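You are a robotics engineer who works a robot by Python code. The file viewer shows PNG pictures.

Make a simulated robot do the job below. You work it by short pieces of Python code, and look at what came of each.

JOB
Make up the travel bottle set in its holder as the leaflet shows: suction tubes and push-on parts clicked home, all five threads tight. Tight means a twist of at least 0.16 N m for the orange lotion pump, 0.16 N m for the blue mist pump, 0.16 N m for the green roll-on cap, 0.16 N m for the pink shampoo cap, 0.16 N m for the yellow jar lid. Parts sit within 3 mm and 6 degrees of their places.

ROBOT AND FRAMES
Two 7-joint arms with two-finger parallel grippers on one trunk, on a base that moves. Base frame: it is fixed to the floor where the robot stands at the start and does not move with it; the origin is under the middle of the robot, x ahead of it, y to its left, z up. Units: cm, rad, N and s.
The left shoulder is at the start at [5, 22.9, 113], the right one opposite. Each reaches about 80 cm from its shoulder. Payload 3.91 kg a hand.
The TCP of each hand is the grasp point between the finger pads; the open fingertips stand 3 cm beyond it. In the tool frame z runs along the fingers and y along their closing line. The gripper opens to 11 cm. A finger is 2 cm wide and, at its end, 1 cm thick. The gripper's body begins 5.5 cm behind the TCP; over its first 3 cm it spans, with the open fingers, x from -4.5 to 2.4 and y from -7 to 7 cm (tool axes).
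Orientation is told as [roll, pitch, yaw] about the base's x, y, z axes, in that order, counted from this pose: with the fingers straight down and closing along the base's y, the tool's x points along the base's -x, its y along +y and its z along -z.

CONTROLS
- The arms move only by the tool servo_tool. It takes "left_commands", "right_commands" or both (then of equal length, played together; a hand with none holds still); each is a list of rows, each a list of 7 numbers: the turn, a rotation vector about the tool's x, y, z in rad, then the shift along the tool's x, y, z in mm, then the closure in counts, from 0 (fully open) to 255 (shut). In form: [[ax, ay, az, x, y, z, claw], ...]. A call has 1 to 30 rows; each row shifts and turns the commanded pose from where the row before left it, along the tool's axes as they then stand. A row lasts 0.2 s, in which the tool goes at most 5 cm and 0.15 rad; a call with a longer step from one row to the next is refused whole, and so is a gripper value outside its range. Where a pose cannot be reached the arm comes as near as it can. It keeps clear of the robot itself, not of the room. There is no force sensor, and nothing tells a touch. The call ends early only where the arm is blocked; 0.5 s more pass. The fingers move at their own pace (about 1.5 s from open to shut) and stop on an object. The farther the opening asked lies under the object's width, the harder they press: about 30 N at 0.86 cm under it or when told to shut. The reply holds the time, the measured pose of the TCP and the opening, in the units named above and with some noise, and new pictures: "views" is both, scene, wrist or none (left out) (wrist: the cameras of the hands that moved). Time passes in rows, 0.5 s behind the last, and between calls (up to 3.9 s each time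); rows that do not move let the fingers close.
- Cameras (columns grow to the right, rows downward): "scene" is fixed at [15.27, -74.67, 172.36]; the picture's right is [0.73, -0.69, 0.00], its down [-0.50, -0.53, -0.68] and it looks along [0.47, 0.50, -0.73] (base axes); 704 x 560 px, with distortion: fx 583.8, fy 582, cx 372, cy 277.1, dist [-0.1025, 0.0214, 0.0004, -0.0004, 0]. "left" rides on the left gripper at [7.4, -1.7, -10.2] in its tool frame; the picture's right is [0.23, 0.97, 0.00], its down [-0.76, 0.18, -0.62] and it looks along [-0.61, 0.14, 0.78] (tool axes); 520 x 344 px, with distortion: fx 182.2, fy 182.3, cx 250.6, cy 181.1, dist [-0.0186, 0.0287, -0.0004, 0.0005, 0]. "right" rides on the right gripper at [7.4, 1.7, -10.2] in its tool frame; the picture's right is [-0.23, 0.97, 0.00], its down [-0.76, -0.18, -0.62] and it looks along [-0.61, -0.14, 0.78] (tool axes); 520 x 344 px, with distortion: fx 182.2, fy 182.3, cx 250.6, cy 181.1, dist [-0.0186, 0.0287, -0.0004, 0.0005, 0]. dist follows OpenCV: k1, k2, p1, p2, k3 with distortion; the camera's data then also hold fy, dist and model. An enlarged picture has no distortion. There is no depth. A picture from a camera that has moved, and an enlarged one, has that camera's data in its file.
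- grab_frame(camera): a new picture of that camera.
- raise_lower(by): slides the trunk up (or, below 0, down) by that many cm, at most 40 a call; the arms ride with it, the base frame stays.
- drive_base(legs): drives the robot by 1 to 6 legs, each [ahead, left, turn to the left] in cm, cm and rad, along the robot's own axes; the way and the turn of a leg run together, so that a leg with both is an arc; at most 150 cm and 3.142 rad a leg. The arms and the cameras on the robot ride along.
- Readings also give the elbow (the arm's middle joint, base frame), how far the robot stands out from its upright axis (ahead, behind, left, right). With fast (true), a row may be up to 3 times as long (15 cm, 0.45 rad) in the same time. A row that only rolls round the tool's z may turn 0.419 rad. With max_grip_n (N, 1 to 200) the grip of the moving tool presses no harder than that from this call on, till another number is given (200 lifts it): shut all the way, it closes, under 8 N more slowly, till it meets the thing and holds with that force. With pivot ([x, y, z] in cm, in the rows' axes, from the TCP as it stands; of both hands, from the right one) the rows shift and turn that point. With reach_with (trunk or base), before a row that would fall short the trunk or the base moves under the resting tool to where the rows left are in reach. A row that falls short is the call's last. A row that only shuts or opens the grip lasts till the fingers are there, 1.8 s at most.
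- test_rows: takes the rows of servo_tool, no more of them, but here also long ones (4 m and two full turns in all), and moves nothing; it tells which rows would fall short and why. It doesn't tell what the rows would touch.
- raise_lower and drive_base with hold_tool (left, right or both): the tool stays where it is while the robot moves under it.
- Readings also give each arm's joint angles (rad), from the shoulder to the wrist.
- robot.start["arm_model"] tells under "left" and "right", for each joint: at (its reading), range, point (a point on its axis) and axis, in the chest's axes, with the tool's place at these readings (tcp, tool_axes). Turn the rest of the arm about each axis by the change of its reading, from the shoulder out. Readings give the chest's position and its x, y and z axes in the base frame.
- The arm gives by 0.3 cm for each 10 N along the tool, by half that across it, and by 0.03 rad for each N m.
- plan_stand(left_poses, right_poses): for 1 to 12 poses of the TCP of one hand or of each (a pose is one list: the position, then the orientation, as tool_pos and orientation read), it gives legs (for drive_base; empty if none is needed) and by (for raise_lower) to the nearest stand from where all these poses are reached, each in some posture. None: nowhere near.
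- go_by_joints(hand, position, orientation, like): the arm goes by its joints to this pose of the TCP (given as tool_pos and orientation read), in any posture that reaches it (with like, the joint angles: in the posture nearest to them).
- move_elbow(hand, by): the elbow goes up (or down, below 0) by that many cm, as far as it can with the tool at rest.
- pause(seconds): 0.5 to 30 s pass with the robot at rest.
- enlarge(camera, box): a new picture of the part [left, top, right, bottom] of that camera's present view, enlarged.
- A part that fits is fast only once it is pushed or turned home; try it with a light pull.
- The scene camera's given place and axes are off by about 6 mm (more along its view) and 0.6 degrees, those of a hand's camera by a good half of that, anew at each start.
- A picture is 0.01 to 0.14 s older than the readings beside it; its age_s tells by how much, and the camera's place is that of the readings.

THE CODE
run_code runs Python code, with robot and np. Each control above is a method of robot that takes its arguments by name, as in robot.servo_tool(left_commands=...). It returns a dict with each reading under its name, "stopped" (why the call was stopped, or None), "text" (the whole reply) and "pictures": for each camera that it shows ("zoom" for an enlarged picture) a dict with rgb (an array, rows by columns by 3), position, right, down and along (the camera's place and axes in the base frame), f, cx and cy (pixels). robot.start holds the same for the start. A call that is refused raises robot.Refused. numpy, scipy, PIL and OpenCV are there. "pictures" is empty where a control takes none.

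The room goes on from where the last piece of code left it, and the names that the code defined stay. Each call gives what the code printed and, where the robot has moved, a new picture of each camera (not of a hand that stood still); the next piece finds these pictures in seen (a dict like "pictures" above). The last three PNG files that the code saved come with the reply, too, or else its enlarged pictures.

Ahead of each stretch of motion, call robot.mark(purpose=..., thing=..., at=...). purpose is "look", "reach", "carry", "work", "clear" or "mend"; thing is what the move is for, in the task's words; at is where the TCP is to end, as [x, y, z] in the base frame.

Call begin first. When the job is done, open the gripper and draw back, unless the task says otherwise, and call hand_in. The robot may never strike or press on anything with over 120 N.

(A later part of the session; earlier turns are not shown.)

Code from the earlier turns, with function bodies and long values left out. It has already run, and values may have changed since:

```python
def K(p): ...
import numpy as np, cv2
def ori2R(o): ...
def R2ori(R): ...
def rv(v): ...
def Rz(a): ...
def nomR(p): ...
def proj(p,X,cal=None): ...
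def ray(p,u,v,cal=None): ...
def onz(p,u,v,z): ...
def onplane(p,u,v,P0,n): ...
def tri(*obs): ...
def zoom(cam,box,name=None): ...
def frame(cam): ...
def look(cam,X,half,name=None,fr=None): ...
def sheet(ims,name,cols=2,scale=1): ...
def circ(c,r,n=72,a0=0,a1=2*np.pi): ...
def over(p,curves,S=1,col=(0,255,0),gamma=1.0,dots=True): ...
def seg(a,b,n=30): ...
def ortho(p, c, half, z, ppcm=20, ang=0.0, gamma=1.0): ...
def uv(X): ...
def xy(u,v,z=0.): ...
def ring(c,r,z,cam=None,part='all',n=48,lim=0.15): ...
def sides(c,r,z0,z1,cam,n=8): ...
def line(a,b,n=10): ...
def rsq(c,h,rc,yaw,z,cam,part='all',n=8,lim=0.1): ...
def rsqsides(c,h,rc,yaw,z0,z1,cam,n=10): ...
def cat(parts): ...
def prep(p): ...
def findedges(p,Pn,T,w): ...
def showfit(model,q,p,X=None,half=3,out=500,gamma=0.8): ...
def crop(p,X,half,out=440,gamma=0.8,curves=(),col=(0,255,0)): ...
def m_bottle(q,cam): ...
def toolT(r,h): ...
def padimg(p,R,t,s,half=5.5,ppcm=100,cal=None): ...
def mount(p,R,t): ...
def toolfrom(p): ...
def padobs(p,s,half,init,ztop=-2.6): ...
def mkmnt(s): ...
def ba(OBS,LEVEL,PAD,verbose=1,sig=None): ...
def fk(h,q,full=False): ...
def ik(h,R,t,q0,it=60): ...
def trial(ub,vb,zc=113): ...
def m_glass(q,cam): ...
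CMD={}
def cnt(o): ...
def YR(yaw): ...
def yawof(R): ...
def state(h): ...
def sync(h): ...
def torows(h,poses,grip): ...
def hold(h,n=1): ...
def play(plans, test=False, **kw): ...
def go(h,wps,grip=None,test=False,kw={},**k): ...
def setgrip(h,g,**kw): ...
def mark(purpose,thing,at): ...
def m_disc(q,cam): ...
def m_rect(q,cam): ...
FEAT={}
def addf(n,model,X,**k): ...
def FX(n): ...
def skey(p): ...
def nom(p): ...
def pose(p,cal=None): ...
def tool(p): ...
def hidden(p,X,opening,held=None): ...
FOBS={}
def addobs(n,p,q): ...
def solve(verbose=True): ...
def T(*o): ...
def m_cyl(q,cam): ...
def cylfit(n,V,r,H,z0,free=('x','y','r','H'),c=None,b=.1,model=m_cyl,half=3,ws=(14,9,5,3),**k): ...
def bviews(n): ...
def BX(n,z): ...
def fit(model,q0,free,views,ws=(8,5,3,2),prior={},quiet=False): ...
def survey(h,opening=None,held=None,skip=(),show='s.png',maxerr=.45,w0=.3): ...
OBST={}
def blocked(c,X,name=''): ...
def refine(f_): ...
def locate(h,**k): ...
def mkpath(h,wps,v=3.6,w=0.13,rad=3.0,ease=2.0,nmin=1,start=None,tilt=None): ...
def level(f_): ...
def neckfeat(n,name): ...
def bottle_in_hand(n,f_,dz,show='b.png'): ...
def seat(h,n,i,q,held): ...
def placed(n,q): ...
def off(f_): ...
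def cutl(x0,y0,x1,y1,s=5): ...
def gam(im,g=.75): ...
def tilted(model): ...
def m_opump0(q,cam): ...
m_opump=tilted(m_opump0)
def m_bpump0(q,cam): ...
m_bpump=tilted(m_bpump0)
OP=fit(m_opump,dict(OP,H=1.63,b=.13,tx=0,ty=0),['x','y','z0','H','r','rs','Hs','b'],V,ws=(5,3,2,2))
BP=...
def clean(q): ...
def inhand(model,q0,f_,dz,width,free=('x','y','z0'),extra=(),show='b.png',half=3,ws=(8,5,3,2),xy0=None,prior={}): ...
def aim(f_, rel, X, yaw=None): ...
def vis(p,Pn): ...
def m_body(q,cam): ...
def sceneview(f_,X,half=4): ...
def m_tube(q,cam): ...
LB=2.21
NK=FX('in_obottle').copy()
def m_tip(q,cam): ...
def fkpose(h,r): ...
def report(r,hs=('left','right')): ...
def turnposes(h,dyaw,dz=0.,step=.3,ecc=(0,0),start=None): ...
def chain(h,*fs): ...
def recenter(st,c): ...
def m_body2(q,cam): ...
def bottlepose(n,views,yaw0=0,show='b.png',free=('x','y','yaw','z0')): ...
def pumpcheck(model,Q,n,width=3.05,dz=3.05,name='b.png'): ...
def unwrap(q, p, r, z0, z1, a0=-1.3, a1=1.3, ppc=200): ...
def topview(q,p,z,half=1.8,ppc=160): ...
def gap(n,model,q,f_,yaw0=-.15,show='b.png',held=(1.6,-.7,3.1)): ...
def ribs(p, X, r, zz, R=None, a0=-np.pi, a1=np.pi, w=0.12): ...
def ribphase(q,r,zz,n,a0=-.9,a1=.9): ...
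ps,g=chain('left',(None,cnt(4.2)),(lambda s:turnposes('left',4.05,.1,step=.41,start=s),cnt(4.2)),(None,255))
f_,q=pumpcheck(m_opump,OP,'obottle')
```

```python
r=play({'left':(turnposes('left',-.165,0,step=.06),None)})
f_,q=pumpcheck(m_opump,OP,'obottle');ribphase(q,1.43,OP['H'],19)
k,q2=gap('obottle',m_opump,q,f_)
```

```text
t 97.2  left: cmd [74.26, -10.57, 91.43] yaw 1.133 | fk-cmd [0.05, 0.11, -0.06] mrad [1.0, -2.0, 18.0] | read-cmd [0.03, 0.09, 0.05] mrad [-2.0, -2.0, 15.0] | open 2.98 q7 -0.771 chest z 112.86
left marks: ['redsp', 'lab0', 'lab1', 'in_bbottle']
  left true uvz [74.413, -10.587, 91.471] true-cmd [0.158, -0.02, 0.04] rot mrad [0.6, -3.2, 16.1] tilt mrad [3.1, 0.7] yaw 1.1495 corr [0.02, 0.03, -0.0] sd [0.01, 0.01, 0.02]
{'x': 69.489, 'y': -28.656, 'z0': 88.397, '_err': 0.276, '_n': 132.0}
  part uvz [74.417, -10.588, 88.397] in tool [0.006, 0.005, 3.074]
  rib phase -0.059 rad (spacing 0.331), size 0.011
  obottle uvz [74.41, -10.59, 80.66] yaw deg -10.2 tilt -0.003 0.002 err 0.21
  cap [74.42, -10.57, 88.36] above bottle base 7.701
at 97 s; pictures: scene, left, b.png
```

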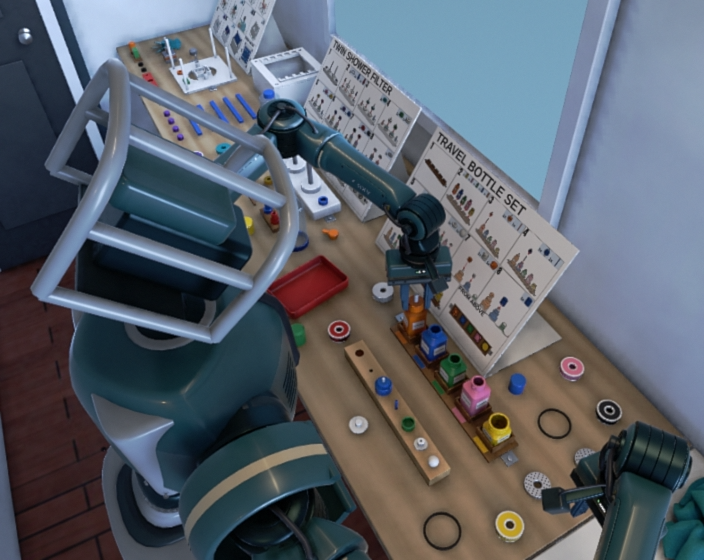

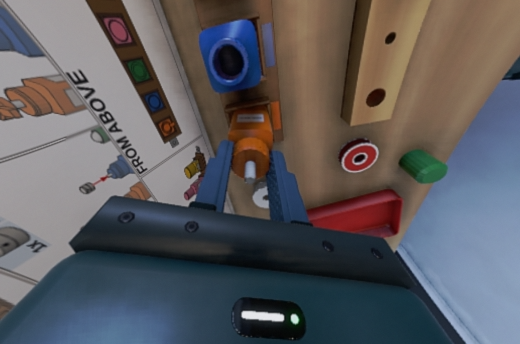

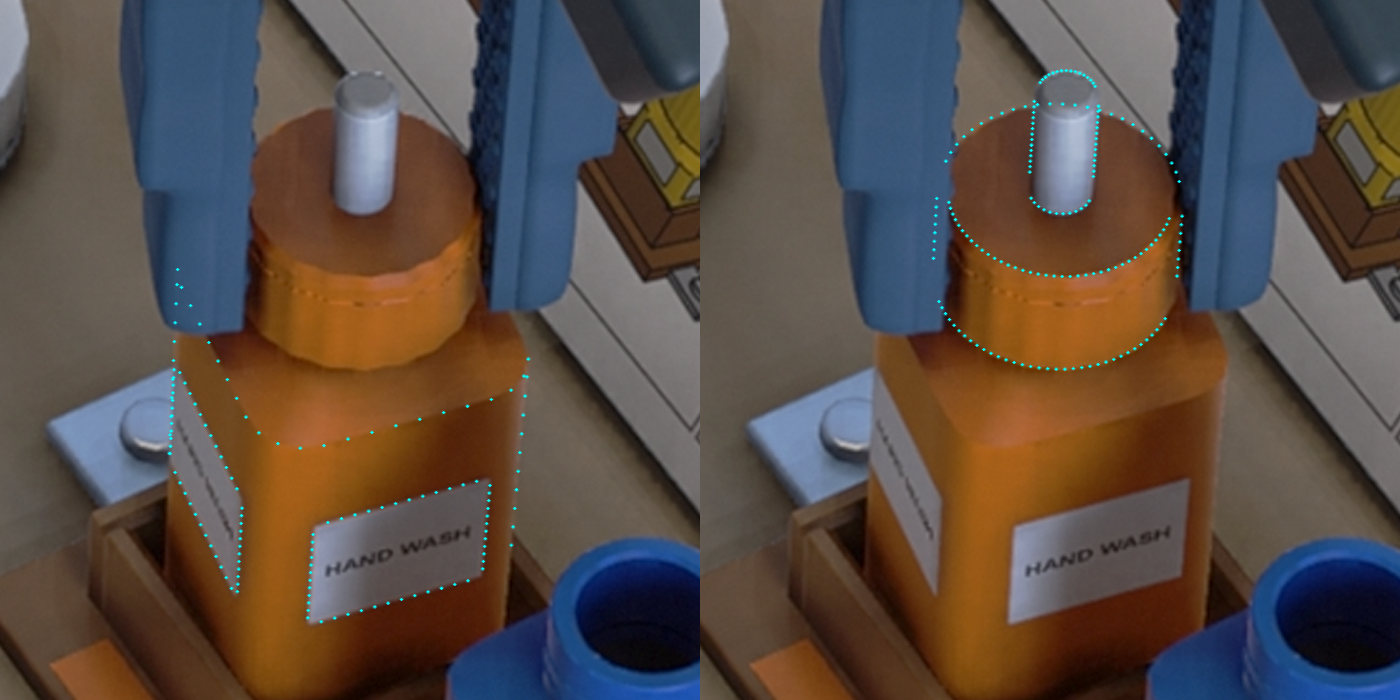

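```python
mark('work','orange lotion bottle, square in its pocket',CMD['left'][1])
r=play({'left':(turnposes('left',.19,0.0,step=.07),None)})
f_,q=pumpcheck(m_opump,OP,'obottle');ribphase(q,1.43,OP['H'],19)
k,q2=gap('obottle',m_opump,q,f_,yaw0=-.02)
```

```text
t 98.2  left: cmd [74.26, -10.57, 91.43] yaw 1.323 | fk-cmd [0.04, 0.1, -0.04] mrad [1.0, -1.0, -1.0] | read-cmd [0.03, 0.1, 0.04] mrad [-0.0, -2.0, -6.0] | open 2.98 q7 -0.6 chest z 112.86
left marks: ['redsp', 'lab0', 'in_bbottle']
  left true uvz [74.433, -10.578, 91.463] true-cmd [0.177, -0.011, 0.033] rot mrad [0.5, -1.4, -5.0] tilt mrad [1.4, 0.5] yaw 1.3184 corr [-0.06, -0.06, 0.12] sd [0.01, 0.01, 0.03]
{'x': 69.504, 'y': -28.658, 'z0': 88.398, '_err': 0.26, '_n': 130.0}
  part uvz [74.431, -10.586, 88.398] in tool [0.011, 0.003, 3.065]
  rib phase -0.058 rad (spacing 0.331), size 0.011
  obottle uvz [74.42, -10.58, 80.65] yaw deg -0.9 tilt -0.002 0.002 err 0.18
  cap [74.43, -10.56, 88.36] above bottle base 7.705
at 98 s; pictures: scene, left, b.png
```

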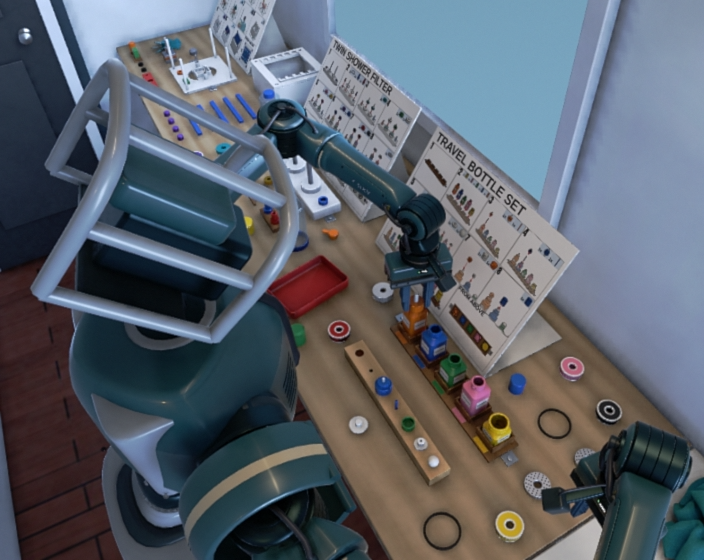

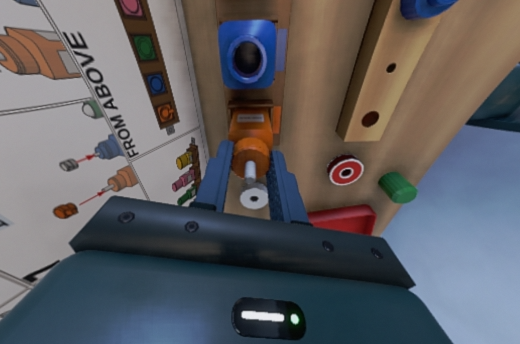

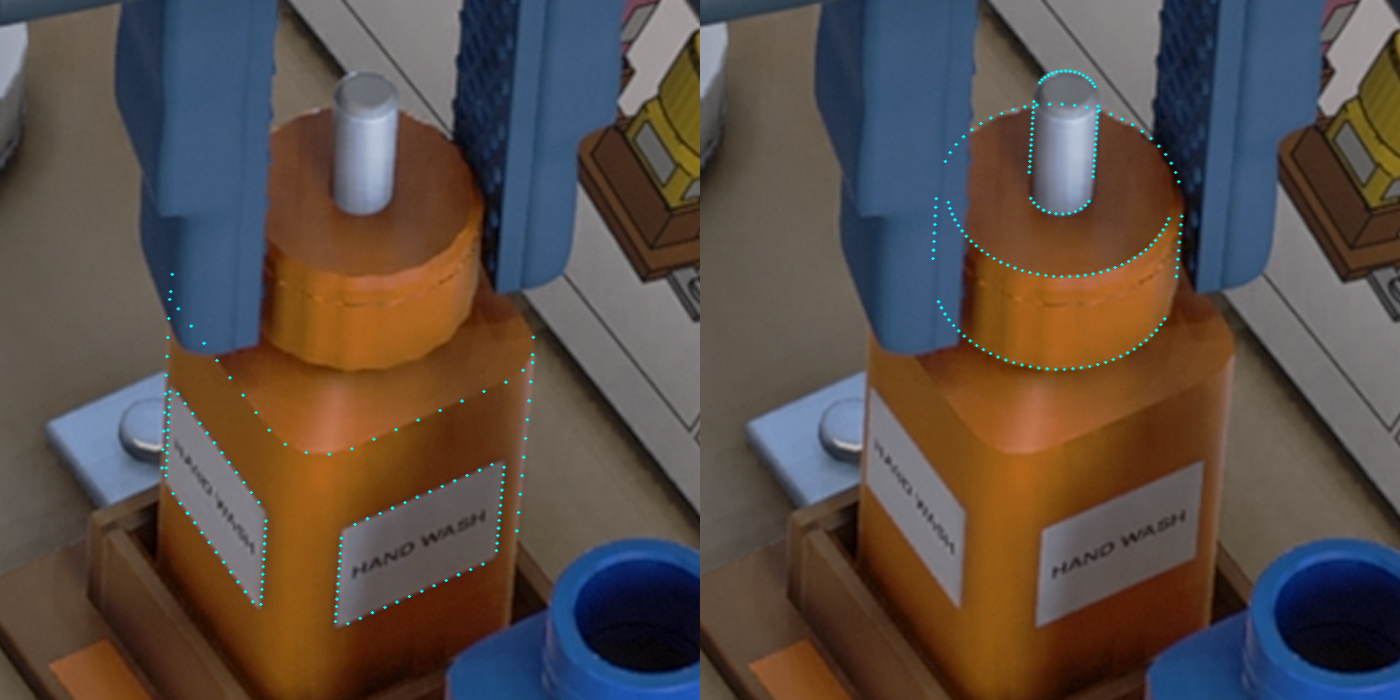

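```python
t0=CMD['left'][1]
mark('clear','orange lotion pump',t0+[0,0,5])
r=setgrip('left',cnt(4.4))
OBST['obottle']=(*NK[:2],2.3,89.5)
g_=np.array([BP['x'],BP['y'],85.92])-xy(.15,.02,-.14)
mark('reach','blue mist pump',g_)
ps=mkpath('left',[(t0*[1,1,0]+[0,0,97.5],None),(g_*[1,1,0]+[0,0,95],np.pi/2),(g_,np.pi/2)],rad=[1.5,3.5])
r=play({'left':(ps+[ps[-1]]*2,[cnt(4.4)]*(len(ps)+1)+[255])})
f_=locate('left',held=(1.7,-.7,3.1),show='a.png')
ps_=sceneview(f_,np.array([BP['x'],BP['y'],84.5]),4)
q=inhand(m_bpump,BP,f_,3.05,3.05,extra=[ps_],free=('x','y','z0','Hb','Hs','rb'),half=3.5,ws=(6,4,3,2))
```

```text
t 98.7  left: cmd [74.26, -10.57, 91.43] yaw 1.323 | fk-cmd [-0.0, 0.07, -0.11] mrad [3.0, -0.0, -3.0] | read-cmd [0.03, 0.09, 0.04] mrad [1.0, -2.0, -3.0] | open 4.41 q7 -0.6 chest z 112.86
t 102.1  left: cmd [61.76, -20.33, 86.06] yaw 1.571 | fk-cmd [0.2, -0.06, -0.03] mrad [-4.0, 1.0, -1.0] | read-cmd [0.11, -0.13, 0.06] mrad [-4.0, 0.0, -2.0] | open 3.01 q7 0.206 chest z 113.03
left marks: ['lab1', 'lab2', 'btube']
  left true uvz [61.9, -20.378, 86.064] true-cmd [0.141, -0.05, 0.004] rot mrad [-3.9, 1.2, -4.1] tilt mrad [-1.2, -3.9] yaw 1.5667 corr [0.24, 0.03, 0.02] sd [0.01, 0.01, 0.02]
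{'x': 54.959, 'y': -34.961, 'z0': 82.859, 'rb': 1.086, 'Hb': 2.46, 'Hs': 3.418, '_err': 0.328, '_n': 263.0}
  part uvz [61.896, -20.289, 82.859] in tool [-0.101, 0.001, 3.205]
at 102 s; pictures: scene, left, a.png, b.png
```

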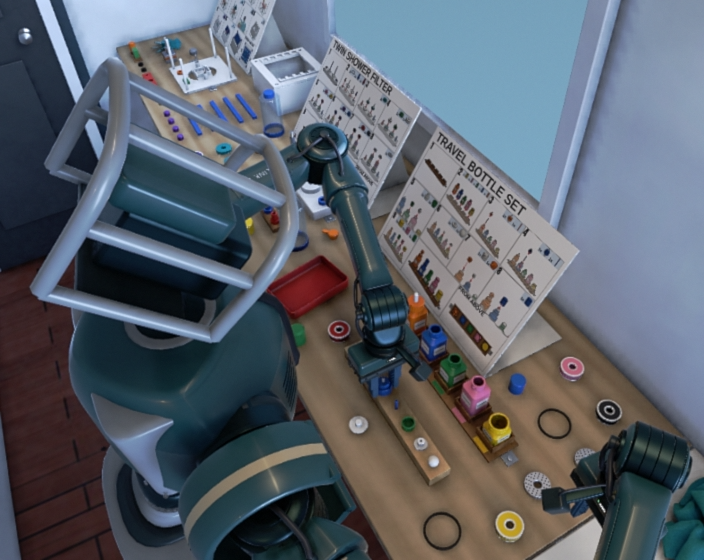

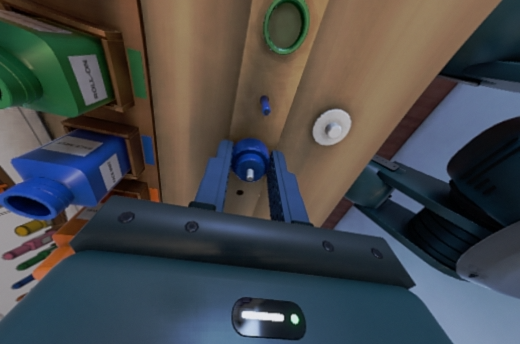

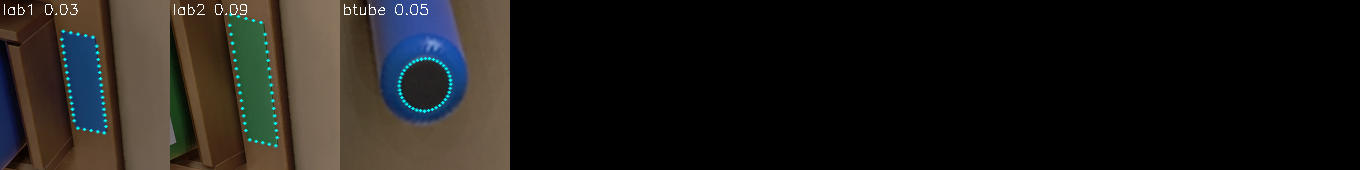

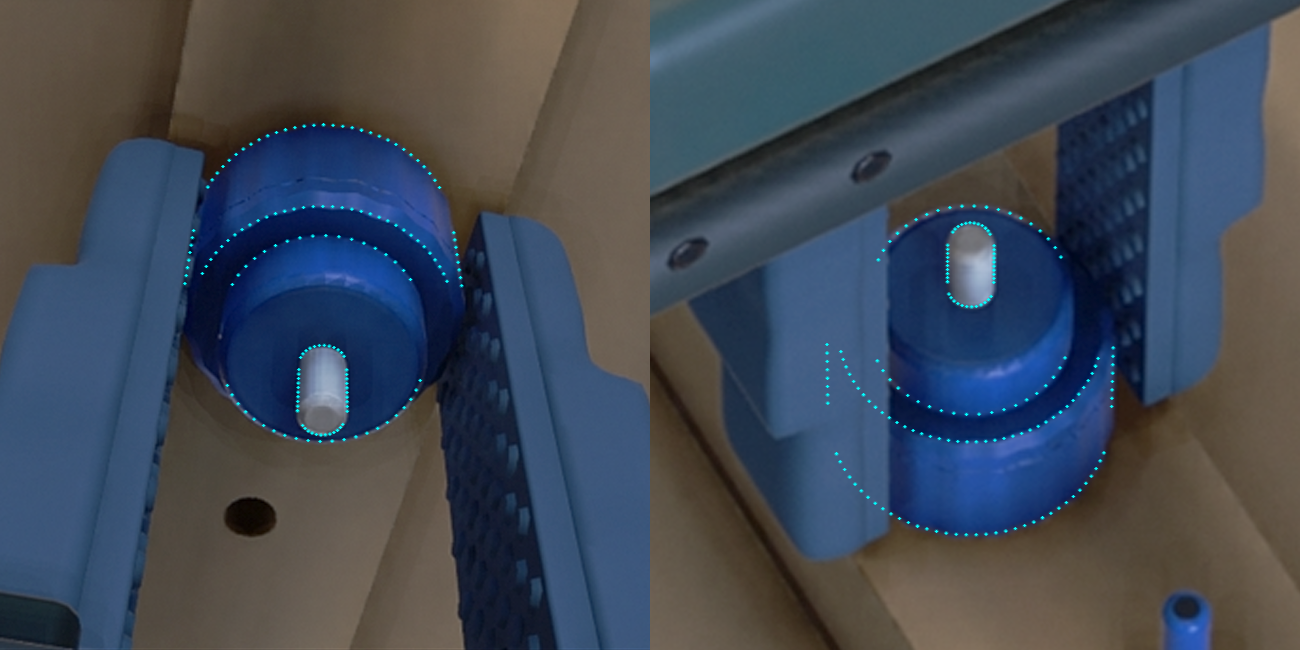

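```python
BP=clean(q);rel=q['_rel']
def retri(n,keep=lambda o:True):
    O=[o for o in FOBS[n] if keep(o)];X,e=tri(*[o[:3] for o in O]);print(n,uv(X).round(3).tolist(),e.round(3).tolist());return X
retri('btube');BTB=retri('btube',lambda o:o[0]['cam']!='scene');print(uv(FX('btube')))
FEAT['btube']['gone']=True
tg=aim(f_,rel,BTB+[0,0,LB+.45]);t0=CMD['left'][1]
mark('carry','blue mist pump',tg)
r=go('left',[(np.r_[t0[:2],tg[2]+.8],None),(tg+[0,0,.8],None),(tg,None)],v=2,rad=[1.2,.6],ease=1.5)
f_=locate('left',held=(1.7,-.7,3.3),show='a.png')
ps_=sceneview(f_,BTB+[0,0,2])
q=inhand(m_bpump,BP,f_,3.2,3.05,extra=[ps_],half=4.5)
qb=fit(m_body,dict(x=q['x'],y=q['y'],z0=q['z0'],r=.58,L=2.2),['r','L'],[ps_],ws=(4,3,2))
sheet([showfit(m_body,qb,ps_,half=2,out=500)],'c.png',1)
print('tube',uv(BTB))
```

```text
btube [61.912, -24.787, 85.337] [0.015, 0.028, 0.005, 0.005, 0.005, 0.005, 0.005, 0.014, 0.013, 0.008, 0.004]
btube [61.911, -24.785, 85.34] [0.026, 0.006, 0.005, 0.005, 0.005, 0.006, 0.014, 0.014, 0.01, 0.004]
[ 61.91 -24.79  85.34]
t 103.8  left: cmd [61.77, -24.82, 91.2] yaw 1.571 | fk-cmd [-0.04, -0.02, 0.14] mrad [-3.0, 1.0, -0.0] | read-cmd [0.01, -0.14, 0.13] mrad [-4.0, 2.0, -2.0] | open 3.01 q7 0.213 chest z 113.09
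left marks: ['lab1', 'lab2', 'lab3', 'nozzle', 'in_gbottle']
  left true uvz [61.936, -24.938, 91.235] true-cmd [0.161, -0.115, 0.034] rot mrad [-1.2, 1.0, -3.0] tilt mrad [-1.0, -1.2] yaw 1.5678 corr [0.07, -0.13, -0.01] sd [0.01, 0.01, 0.02]
{'x': 53.873, 'y': -39.381, 'z0': 88.063, '_err': 0.501, '_n': 249.0}
  part uvz [61.936, -24.84, 88.063] in tool [-0.102, -0.003, 3.172]
{'r': 0.568, 'L': 2.24, '_err': 0.275, '_n': 30.0}
tube [ 61.91 -24.78  85.34]
at 104 s; pictures: scene, left, a.png, b.png, c.png
```

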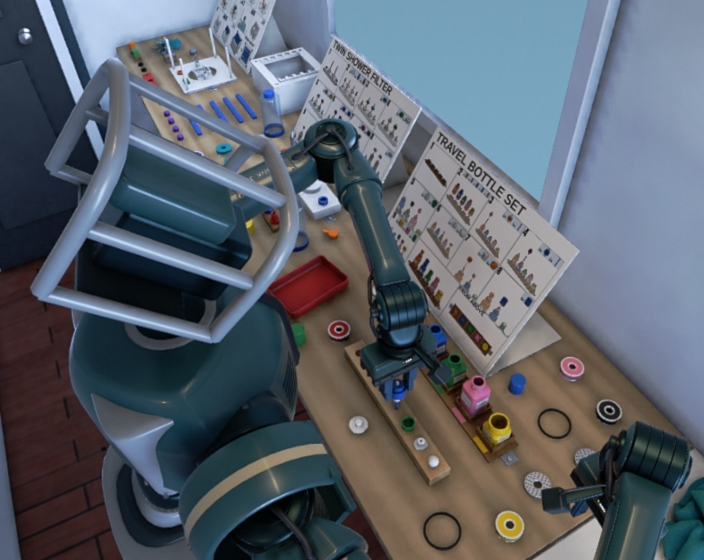

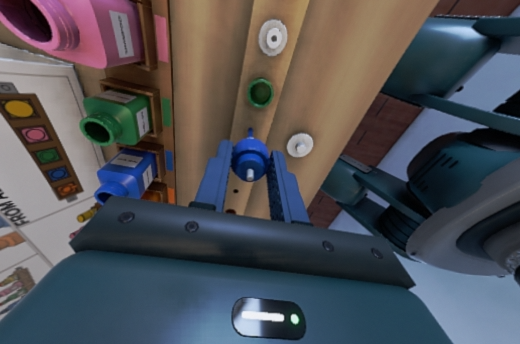

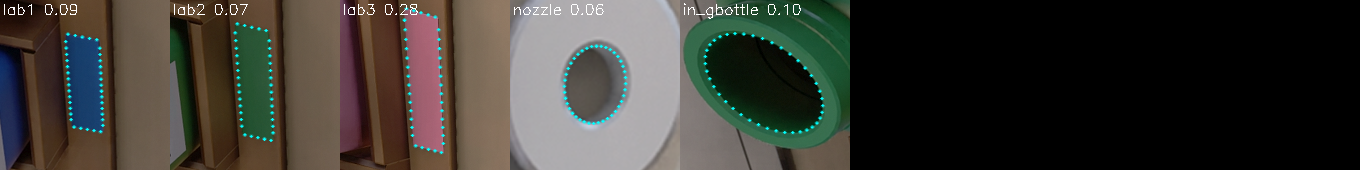

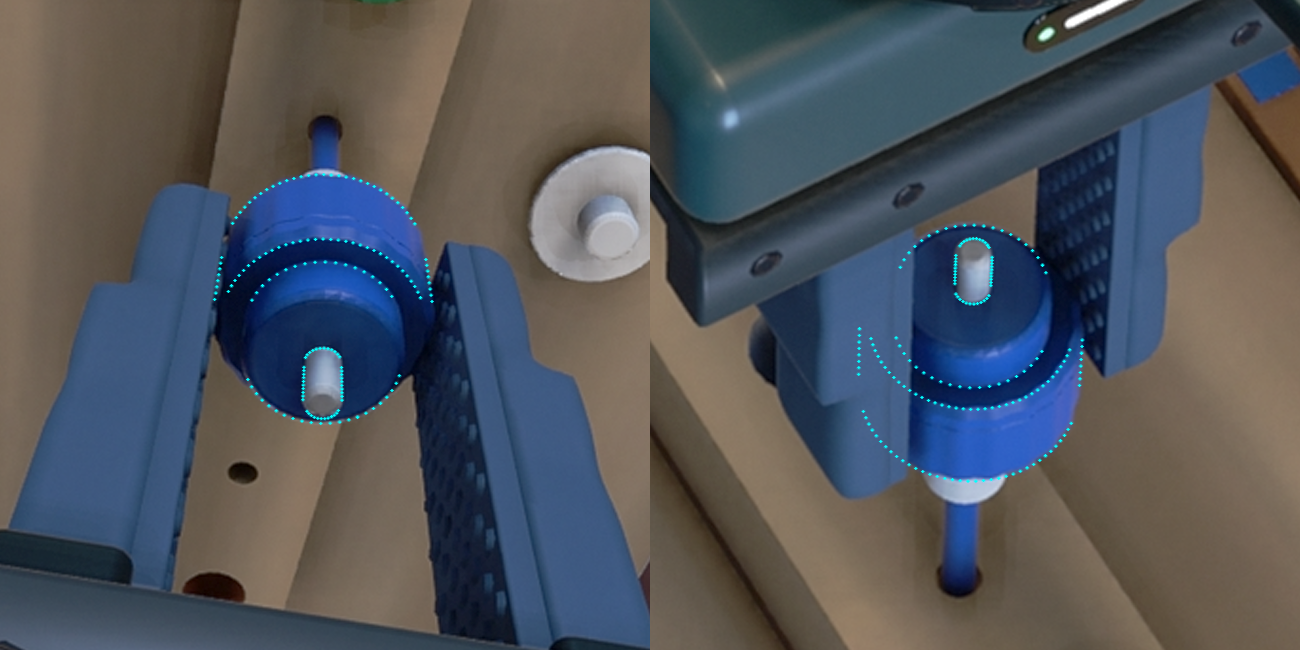

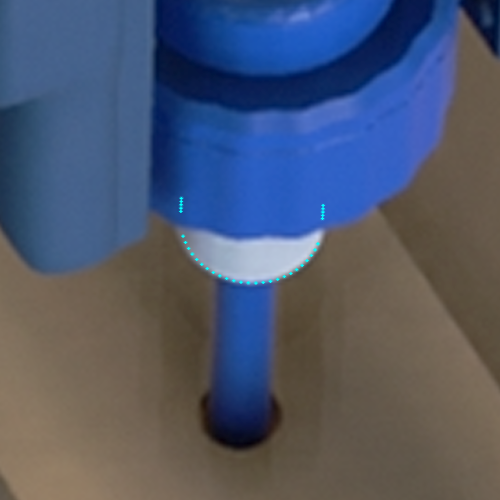

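```python
e=BTB+[0,0,LB-.8]-q['_X'];t0=CMD['left'][1]
mark('work','blue suction tube into the mist pump',t0+e)
r=go('left',[(t0+[e[0],e[1],-.25],None),(t0+e,None)],v=.35,rad=.1,ease=1)
f_=locate('left',held=(1.7,-.7,3.3),show=None)
q=inhand(m_bpump,BP,f_,3.2,3.05,show=None)
depth=BTB[2]-(q['z0']-LB);print('depth',depth)
if depth>.5:
    r=go('left',[(CMD['left'][1]-[0,0,.62],None)],v=.3,ease=1)
    f_=locate('left',held=(1.7,-.7,3.3),show=None)
ps_=sceneview(f_,BTB+[0,0,2])
q=inhand(m_bpump,BP,f_,3.2,3.05,extra=[ps_],half=4.5);print('depth',BTB[2]-(q['z0']-LB))
```

```text
t 105.0  left: cmd [61.75, -24.77, 89.89] yaw 1.571 | fk-cmd [-0.09, 0.05, 0.22] mrad [-4.0, 0.0, -1.0] | read-cmd [0.02, -0.02, 0.09] mrad [-4.0, 0.0, -2.0] | open 3.01 q7 0.218 chest z 113.09
left marks: ['lab1', 'lab2', 'lab3', 'nozzle', 'in_gbottle']
  left true uvz [61.902, -24.784, 89.994] true-cmd [0.153, -0.015, 0.106] rot mrad [-3.1, 0.1, -2.1] tilt mrad [-0.1, -3.1] yaw 1.5687 corr [0.02, -0.17, -0.03] sd [0.01, 0.01, 0.02]
{'x': 53.87, 'y': -39.206, 'z0': 86.764, '_err': 0.335, '_n': 144.0}
  part uvz [61.89, -24.671, 86.764] in tool [-0.123, 0.012, 3.23]
depth 0.7860350988044189
t 105.9  left: cmd [61.75, -24.77, 89.27] yaw 1.571 | fk-cmd [-0.06, -0.03, 0.78] mrad [-7.0, -3.0, -1.0] | read-cmd [0.06, 0.0, 0.65] mrad [-7.0, -3.0, 0.0] | open 3.01 q7 0.222 chest z 113.13
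left marks: ['lab1', 'lab2', 'lab3', 'nozzle', 'in_gbottle']
  left true uvz [61.863, -24.868, 89.916] true-cmd [0.113, -0.099, 0.647] rot mrad [-5.3, -2.9, -1.6] tilt mrad [2.9, -5.3] yaw 1.5691 corr [0.04, -0.11, 0.05] sd [0.01, 0.01, 0.02]
{'x': 53.82, 'y': -39.33, 'z0': 86.789, '_err': 0.412, '_n': 249.0}
  part uvz [61.873, -24.804, 86.789] in tool [-0.08, -0.001, 3.126]
depth 0.7611137014621221
at 106 s; pictures: scene, left, b.png
```

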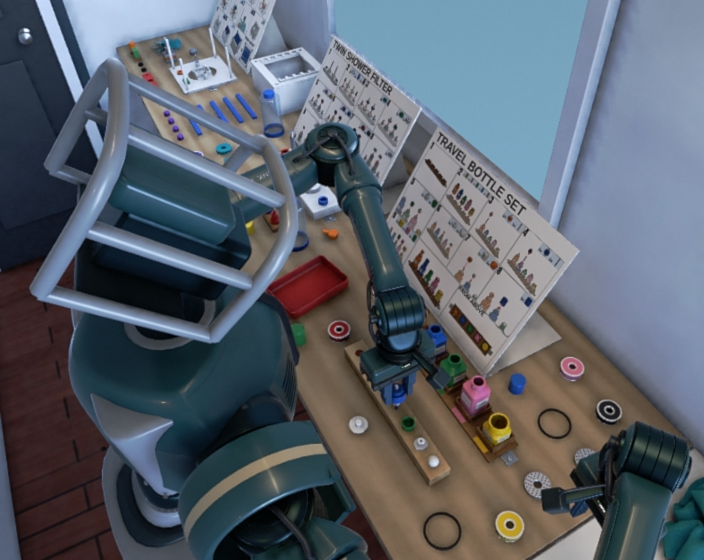

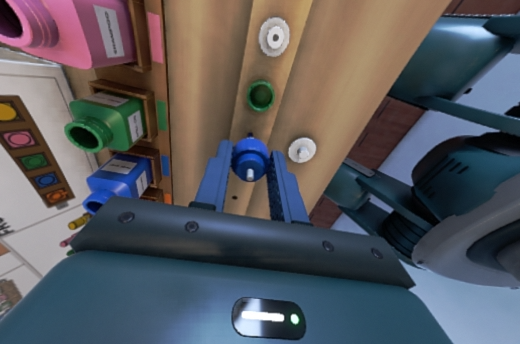

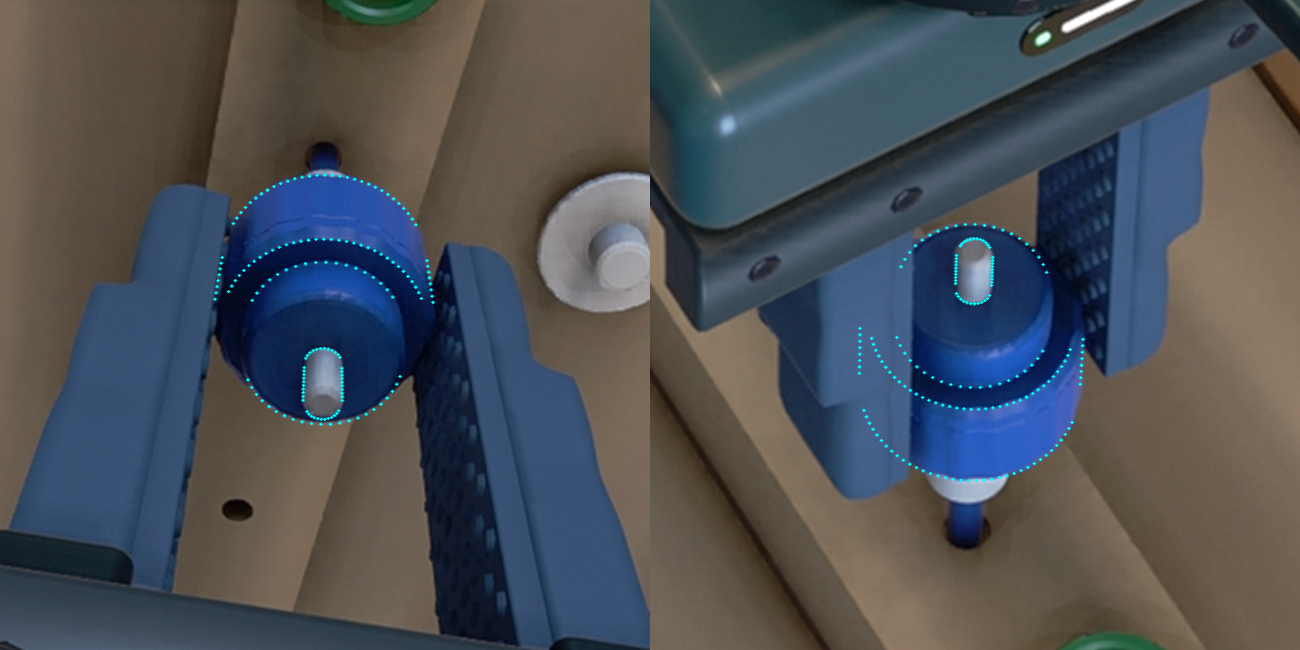

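```python
rel=np.array([-.10,0,3.18]);NK=retri('in_bbottle')
Y0=4.72;t0=CMD['left'][1];tg=NK*[1,1,0]+[0,0,96.4]-YR(Y0)@rel-xy(.12,0,-.05)
mark('carry','blue mist pump with its tube',NK+[0,0,2.5])
wps=[(t0+[0,0,5.0],None),(np.r_[t0[:2]*.6+tg[:2]*.4,tg[2]+.3],3.0),(tg,Y0)]
r=go('left',wps,rad=[1,4],w=.145,ease=1.5)
f_=locate('left',held=(1.7,-.7,3.3),show='a.png')
ps_=sceneview(f_,NK+[0,0,4],6)
q=inhand(m_bpump,BP,f_,3.2,3.05,half=5,show=None)
ph=look('left',q['_X']-[0,0,5.5],3,fr=f_);ph['hide']=(3.05,(1.6,-.7,3.1));nom(ph)
qt=dict(x=q['x'],y=q['y'],z0=q['z0']-6.3)
sheet([showfit(m_tip,qt,ph,half=3,out=650),showfit(m_tip,qt,ps_,half=5,out=650)],'b.png',2);print('neck',uv(NK))
```

```text
in_bbottle [74.479, -17.242, 88.761] [0.007, 0.001, 0.003, 0.004, 0.003, 0.004, 0.002, 0.003, 0.003, 0.001]
t 111.3  left: cmd [74.36, -17.14, 99.63] yaw 4.720 | fk-cmd [-0.01, 0.07, 0.15] mrad [-1.0, 1.0, -3.0] | read-cmd [0.14, -0.02, 0.13] mrad [-2.0, 2.0, -2.0] | open 3.01 q7 2.789 chest z 113.03
left marks: ['lab0', 'lab1', 'nozzle', 'in_bbottle']
  left true uvz [74.433, -17.062, 99.758] true-cmd [0.074, 0.08, 0.128] rot mrad [-2.5, 2.1, -5.3] tilt mrad [-2.1, -2.5] yaw -1.5684 corr [-0.03, 0.03, 0.0] sd [0.02, 0.02, 0.02]
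{'x': 67.877, 'y': -35.073, 'z0': 96.495, '_err': 0.273, '_n': 141.0}
  part uvz [74.441, -17.204, 96.495] in tool [-0.135, 0.015, 3.264]
neck [ 74.48 -17.24  88.76]
at 111 s; pictures: scene, left, a.png, b.png
```

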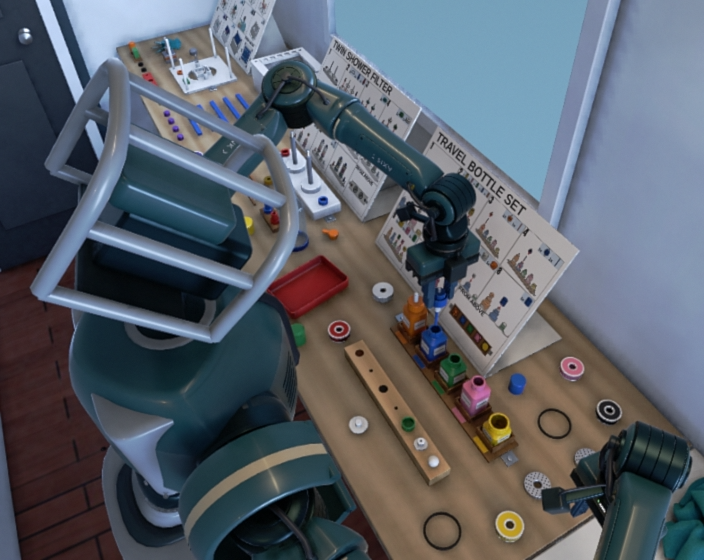

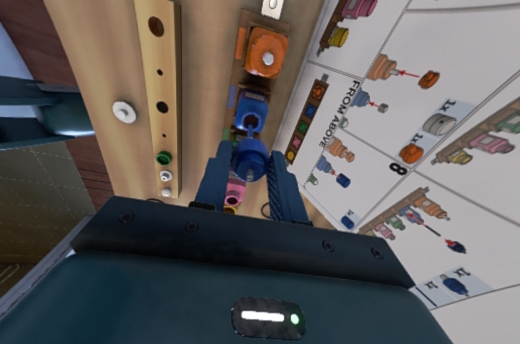

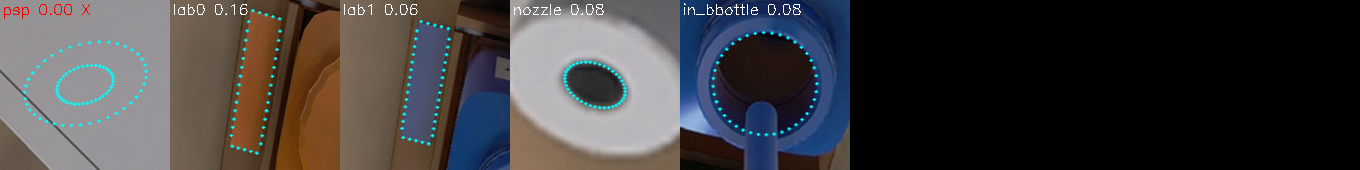

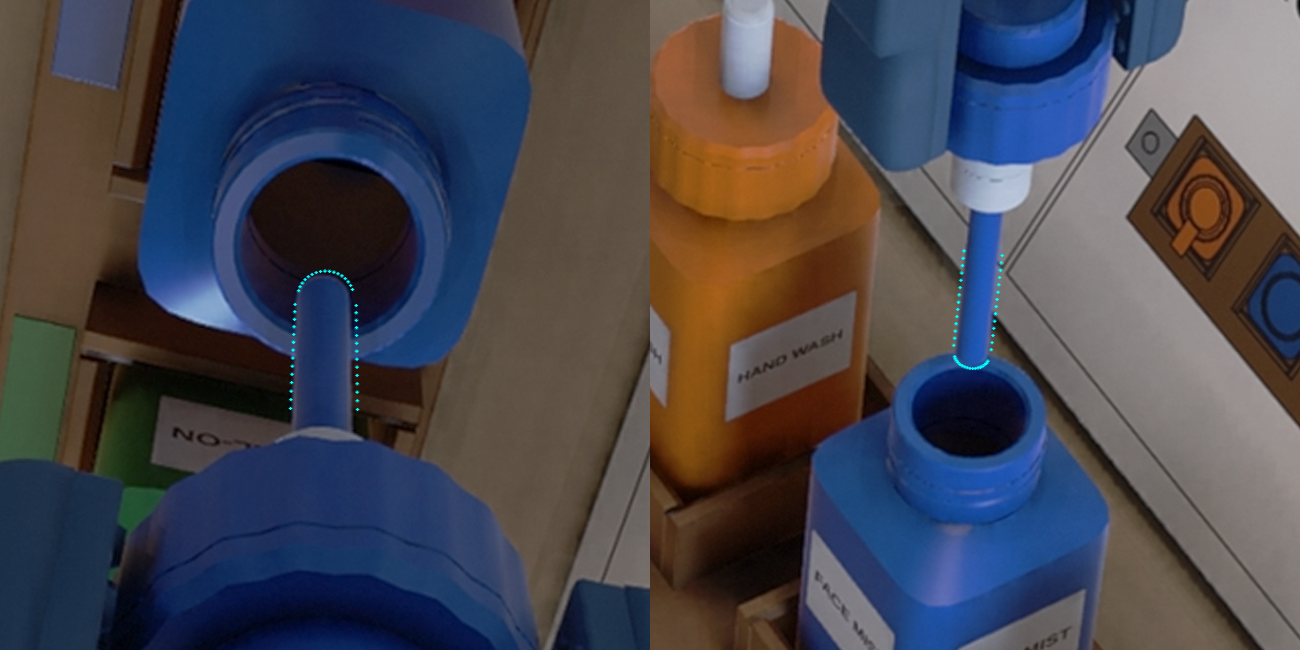

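```python
FEAT['in_bbottle']['gone']=True;FEAT['psp']['gone']=True
X=tool(f_)[1]+tool(f_)[0]@rel
e=NK+[0,0,-.6]-X;t0=CMD['left'][1]
r=play({'left':(chain('left',(lambda s:mkpath('left',[(t0+[e[0],e[1],-1],None),(t0+e+[0,0,.9],None)],v=1.8,rad=.5,ease=1.5),255),(lambda s:mkpath('left',[(t0+e-[0,0,.25],None)],v=.4,ease=.5,start=s),255))[0],None)})
f_=locate('left',held=(1.7,-.7,3.3),show=None)
ps_=sceneview(f_,NK,4)
q=inhand(m_bpump,BP,f_,3.2,3.05,half=4,extra=[ps_]);print('neck',uv(NK))
```

```text
t 113.4  left: cmd [74.41, -17.21, 90.96] yaw 4.720 | fk-cmd [0.12, -0.02, 0.38] mrad [-1.0, 0.0, -4.0] | read-cmd [-0.01, 0.05, 0.52] mrad [0.0, 0.0, -5.0] | open 3.01 q7 2.838 chest z 112.99
left marks: ['lab1']
  left true uvz [74.474, -17.147, 91.364] true-cmd [0.063, 0.067, 0.401] rot mrad [-0.1, -0.6, -7.1] tilt mrad [0.6, -0.1] yaw -1.5702 corr [0.08, -0.07, 0.01] sd [0.02, 0.03, 0.09]
{'x': 67.901, 'y': -35.133, 'z0': 88.17, '_err': 0.355, '_n': 205.0}
  part uvz [74.479, -17.256, 88.17] in tool [-0.108, 0.003, 3.194]
neck [ 74.48 -17.24  88.76]
at 113 s; pictures: scene, left, b.png
```

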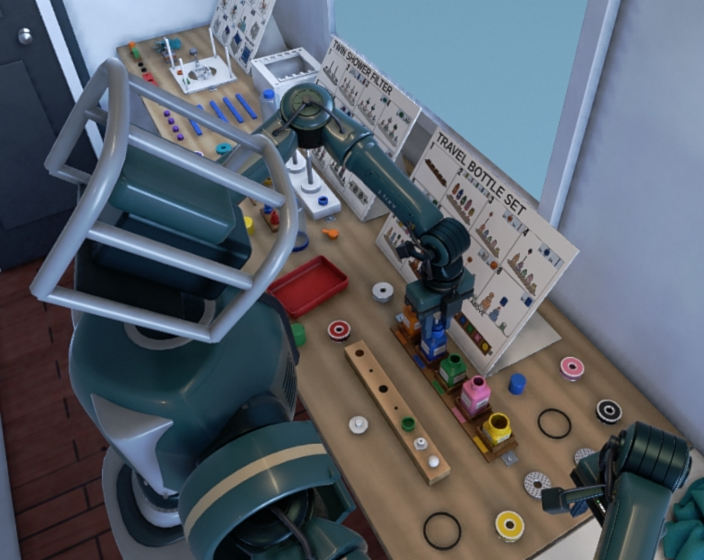

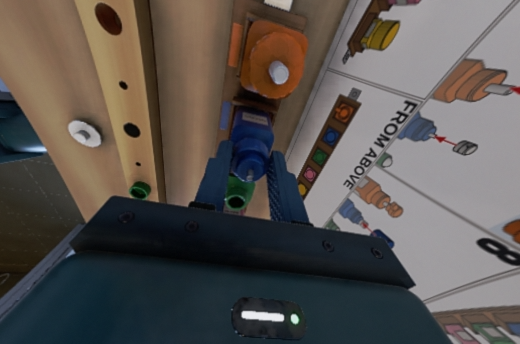

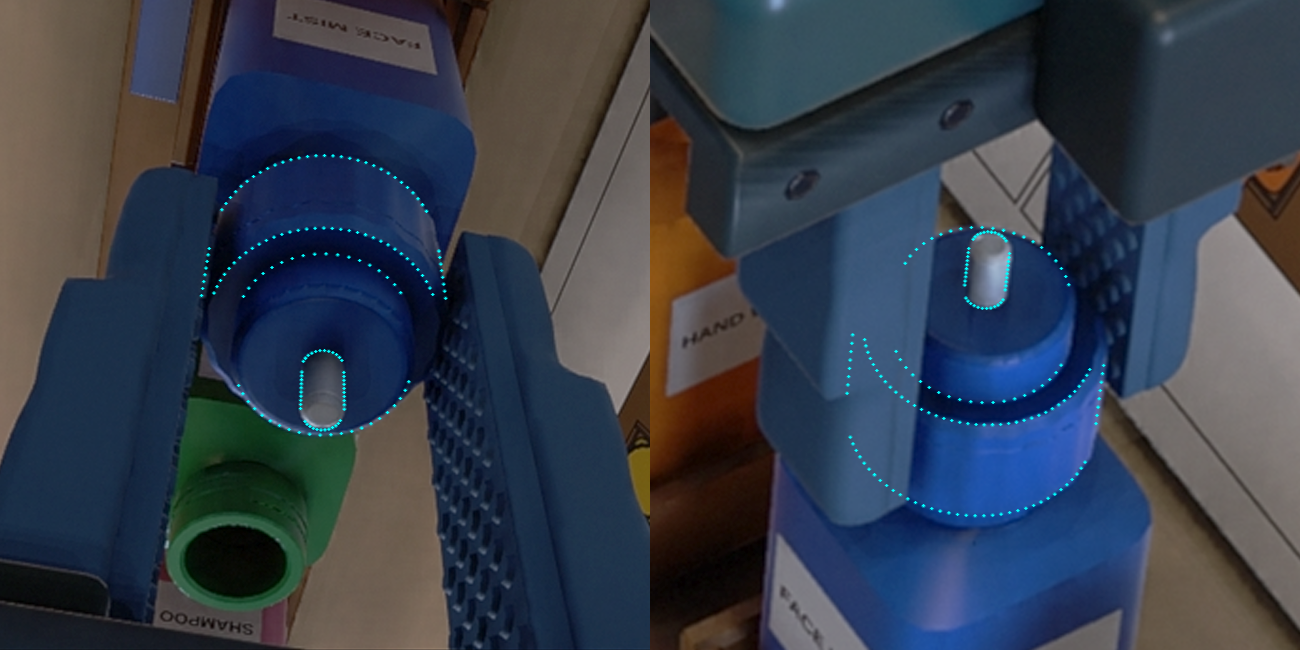

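```python
mark('work','blue mist pump thread',CMD['left'][1]-[0,0,.5])
r=play({'left':(turnposes('left',-5.75,-.1,step=.36,ecc=(-.09,0)),None)})
f_=locate('left',held=(1.7,-.7,3.3),show=None)
q=inhand(m_bpump,BP,f_,3.2,3.05,half=3);ribphase(q,1.43,BP['H'],19)
```

```text
t 117.1  left: cmd [74.37, -17.23, 90.86] yaw -1.030 | fk-cmd [0.04, 0.11, 0.36] mrad [0.0, 0.0, 4.0] | read-cmd [0.01, -0.0, 0.24] mrad [-1.0, 0.0, 2.0] | open 3.01 q7 -2.862 chest z 112.91
left marks: ['lab0', 'lab1', 'lab2', 'lab3', 'nozzle']
  left true uvz [74.45, -17.166, 91.068] true-cmd [0.084, 0.061, 0.205] rot mrad [-2.3, 2.5, 1.4] tilt mrad [-2.5, -2.3] yaw -1.0286 corr [0.13, -0.06, -0.02] sd [0.01, 0.01, 0.01]
{'x': 67.929, 'y': -35.152, 'z0': 87.856, '_err': 0.415, '_n': 134.0}
  part uvz [74.51, -17.268, 87.856] in tool [-0.116, 0.01, 3.212]
  rib phase 0.005 rad (spacing 0.331), size 0.012
at 117 s; pictures: scene, left, b.png
```

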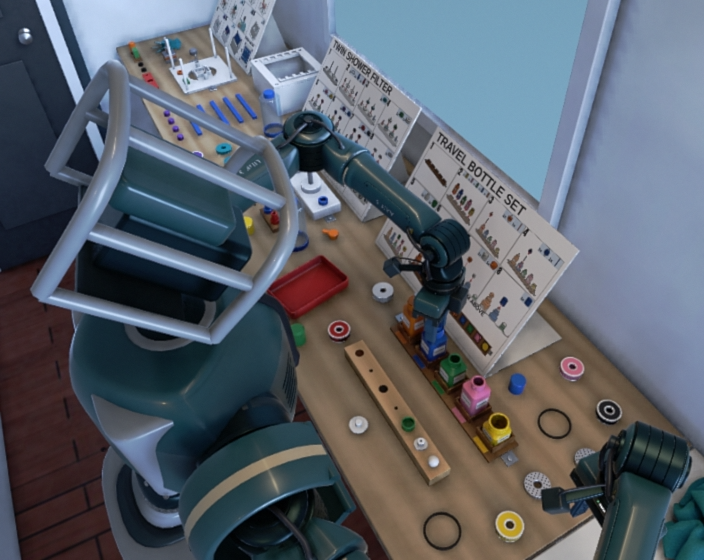

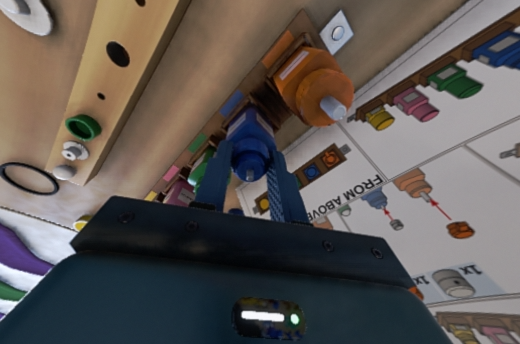

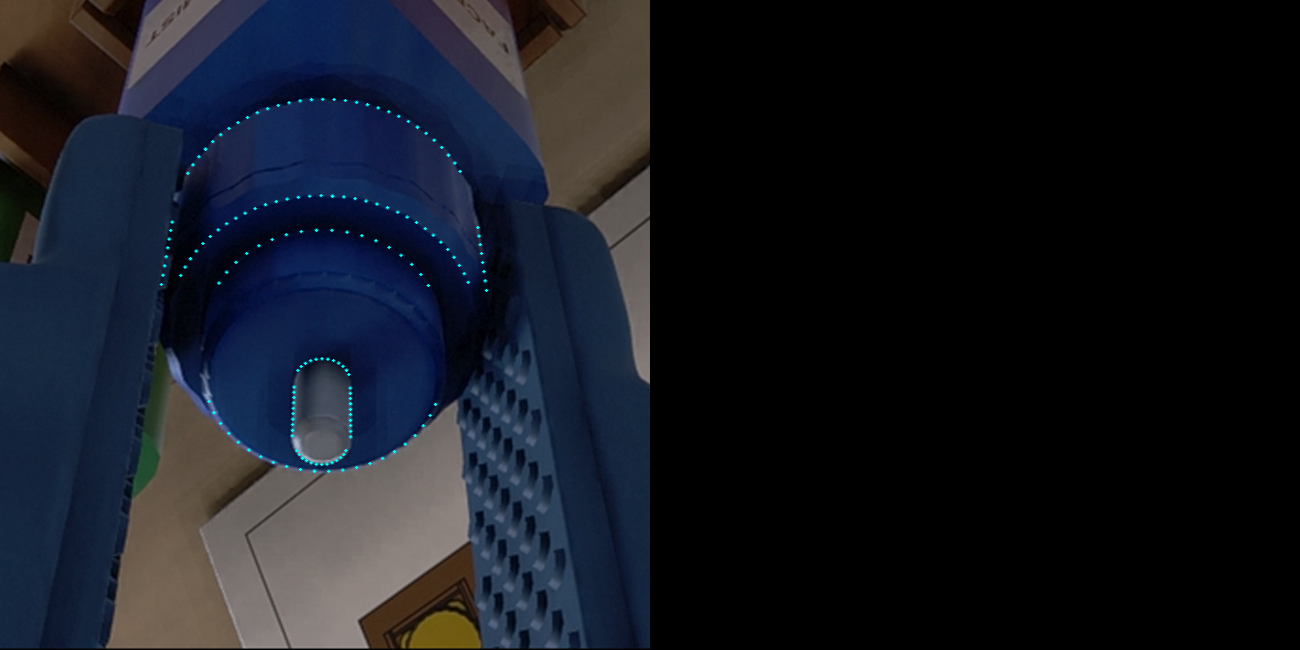

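```python
def backposes(h,dyaw,shift,start):
    ps=turnposes(h,dyaw,0,step=.41,start=start);n=len(ps)
    return [(R,t+np.array(shift)*(k+1)/n,y) for k,(R,t,y) in enumerate(ps)]
def restroke(h,back,shift,opening):
    ps,g=chain(h,(None,cnt(opening)),(lambda s:backposes(h,back,shift,s),cnt(opening)),(None,255))
    return play({h:(ps,g)})
r=restroke('left',5.78,xy(.02,-.06,.1),4.1)
r=play({'left':(turnposes('left',-5.78,-.33,step=.36),None)})
f_=locate('left',held=(1.7,-.7,3.3),show=None)
q=inhand(m_bpump,BP,f_,3.15,3.05,half=3);ribphase(q,1.43,BP['H'],19)
```

```text
t 121.4  left: cmd [74.39, -17.29, 90.96] yaw 4.750 | fk-cmd [0.1, 0.19, 0.17] mrad [2.0, -3.0, 1.0] | read-cmd [0.01, 0.04, 0.11] mrad [4.0, 0.0, 2.0] | open 3.03 q7 2.88 chest z 112.79
t 125.3  left: cmd [74.39, -17.29, 90.63] yaw -1.030 | fk-cmd [-0.0, 0.23, 0.19] mrad [0.0, -2.0, -0.0] | read-cmd [-0.03, 0.04, 0.2] mrad [2.0, -2.0, -0.0] | open 3.04 q7 -2.859 chest z 112.8
left marks: ['lab0', 'lab1', 'lab2', 'lab3', 'nozzle']
  left true uvz [74.403, -17.15, 90.77] true-cmd [0.018, 0.136, 0.137] rot mrad [0.0, -2.4, -1.8] tilt mrad [2.4, 0.0] yaw -1.0318 corr [-0.01, -0.04, 0.02] sd [0.01, 0.01, 0.01]
{'x': 67.887, 'y': -35.08, 'z0': 87.6, '_err': 0.425, '_n': 140.0}
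  part uvz [74.452, -17.209, 87.6] in tool [-0.071, 0.005, 3.17]
  rib phase -0.127 rad (spacing 0.331), size 0.012
at 125 s; pictures: scene, left, b.png
```

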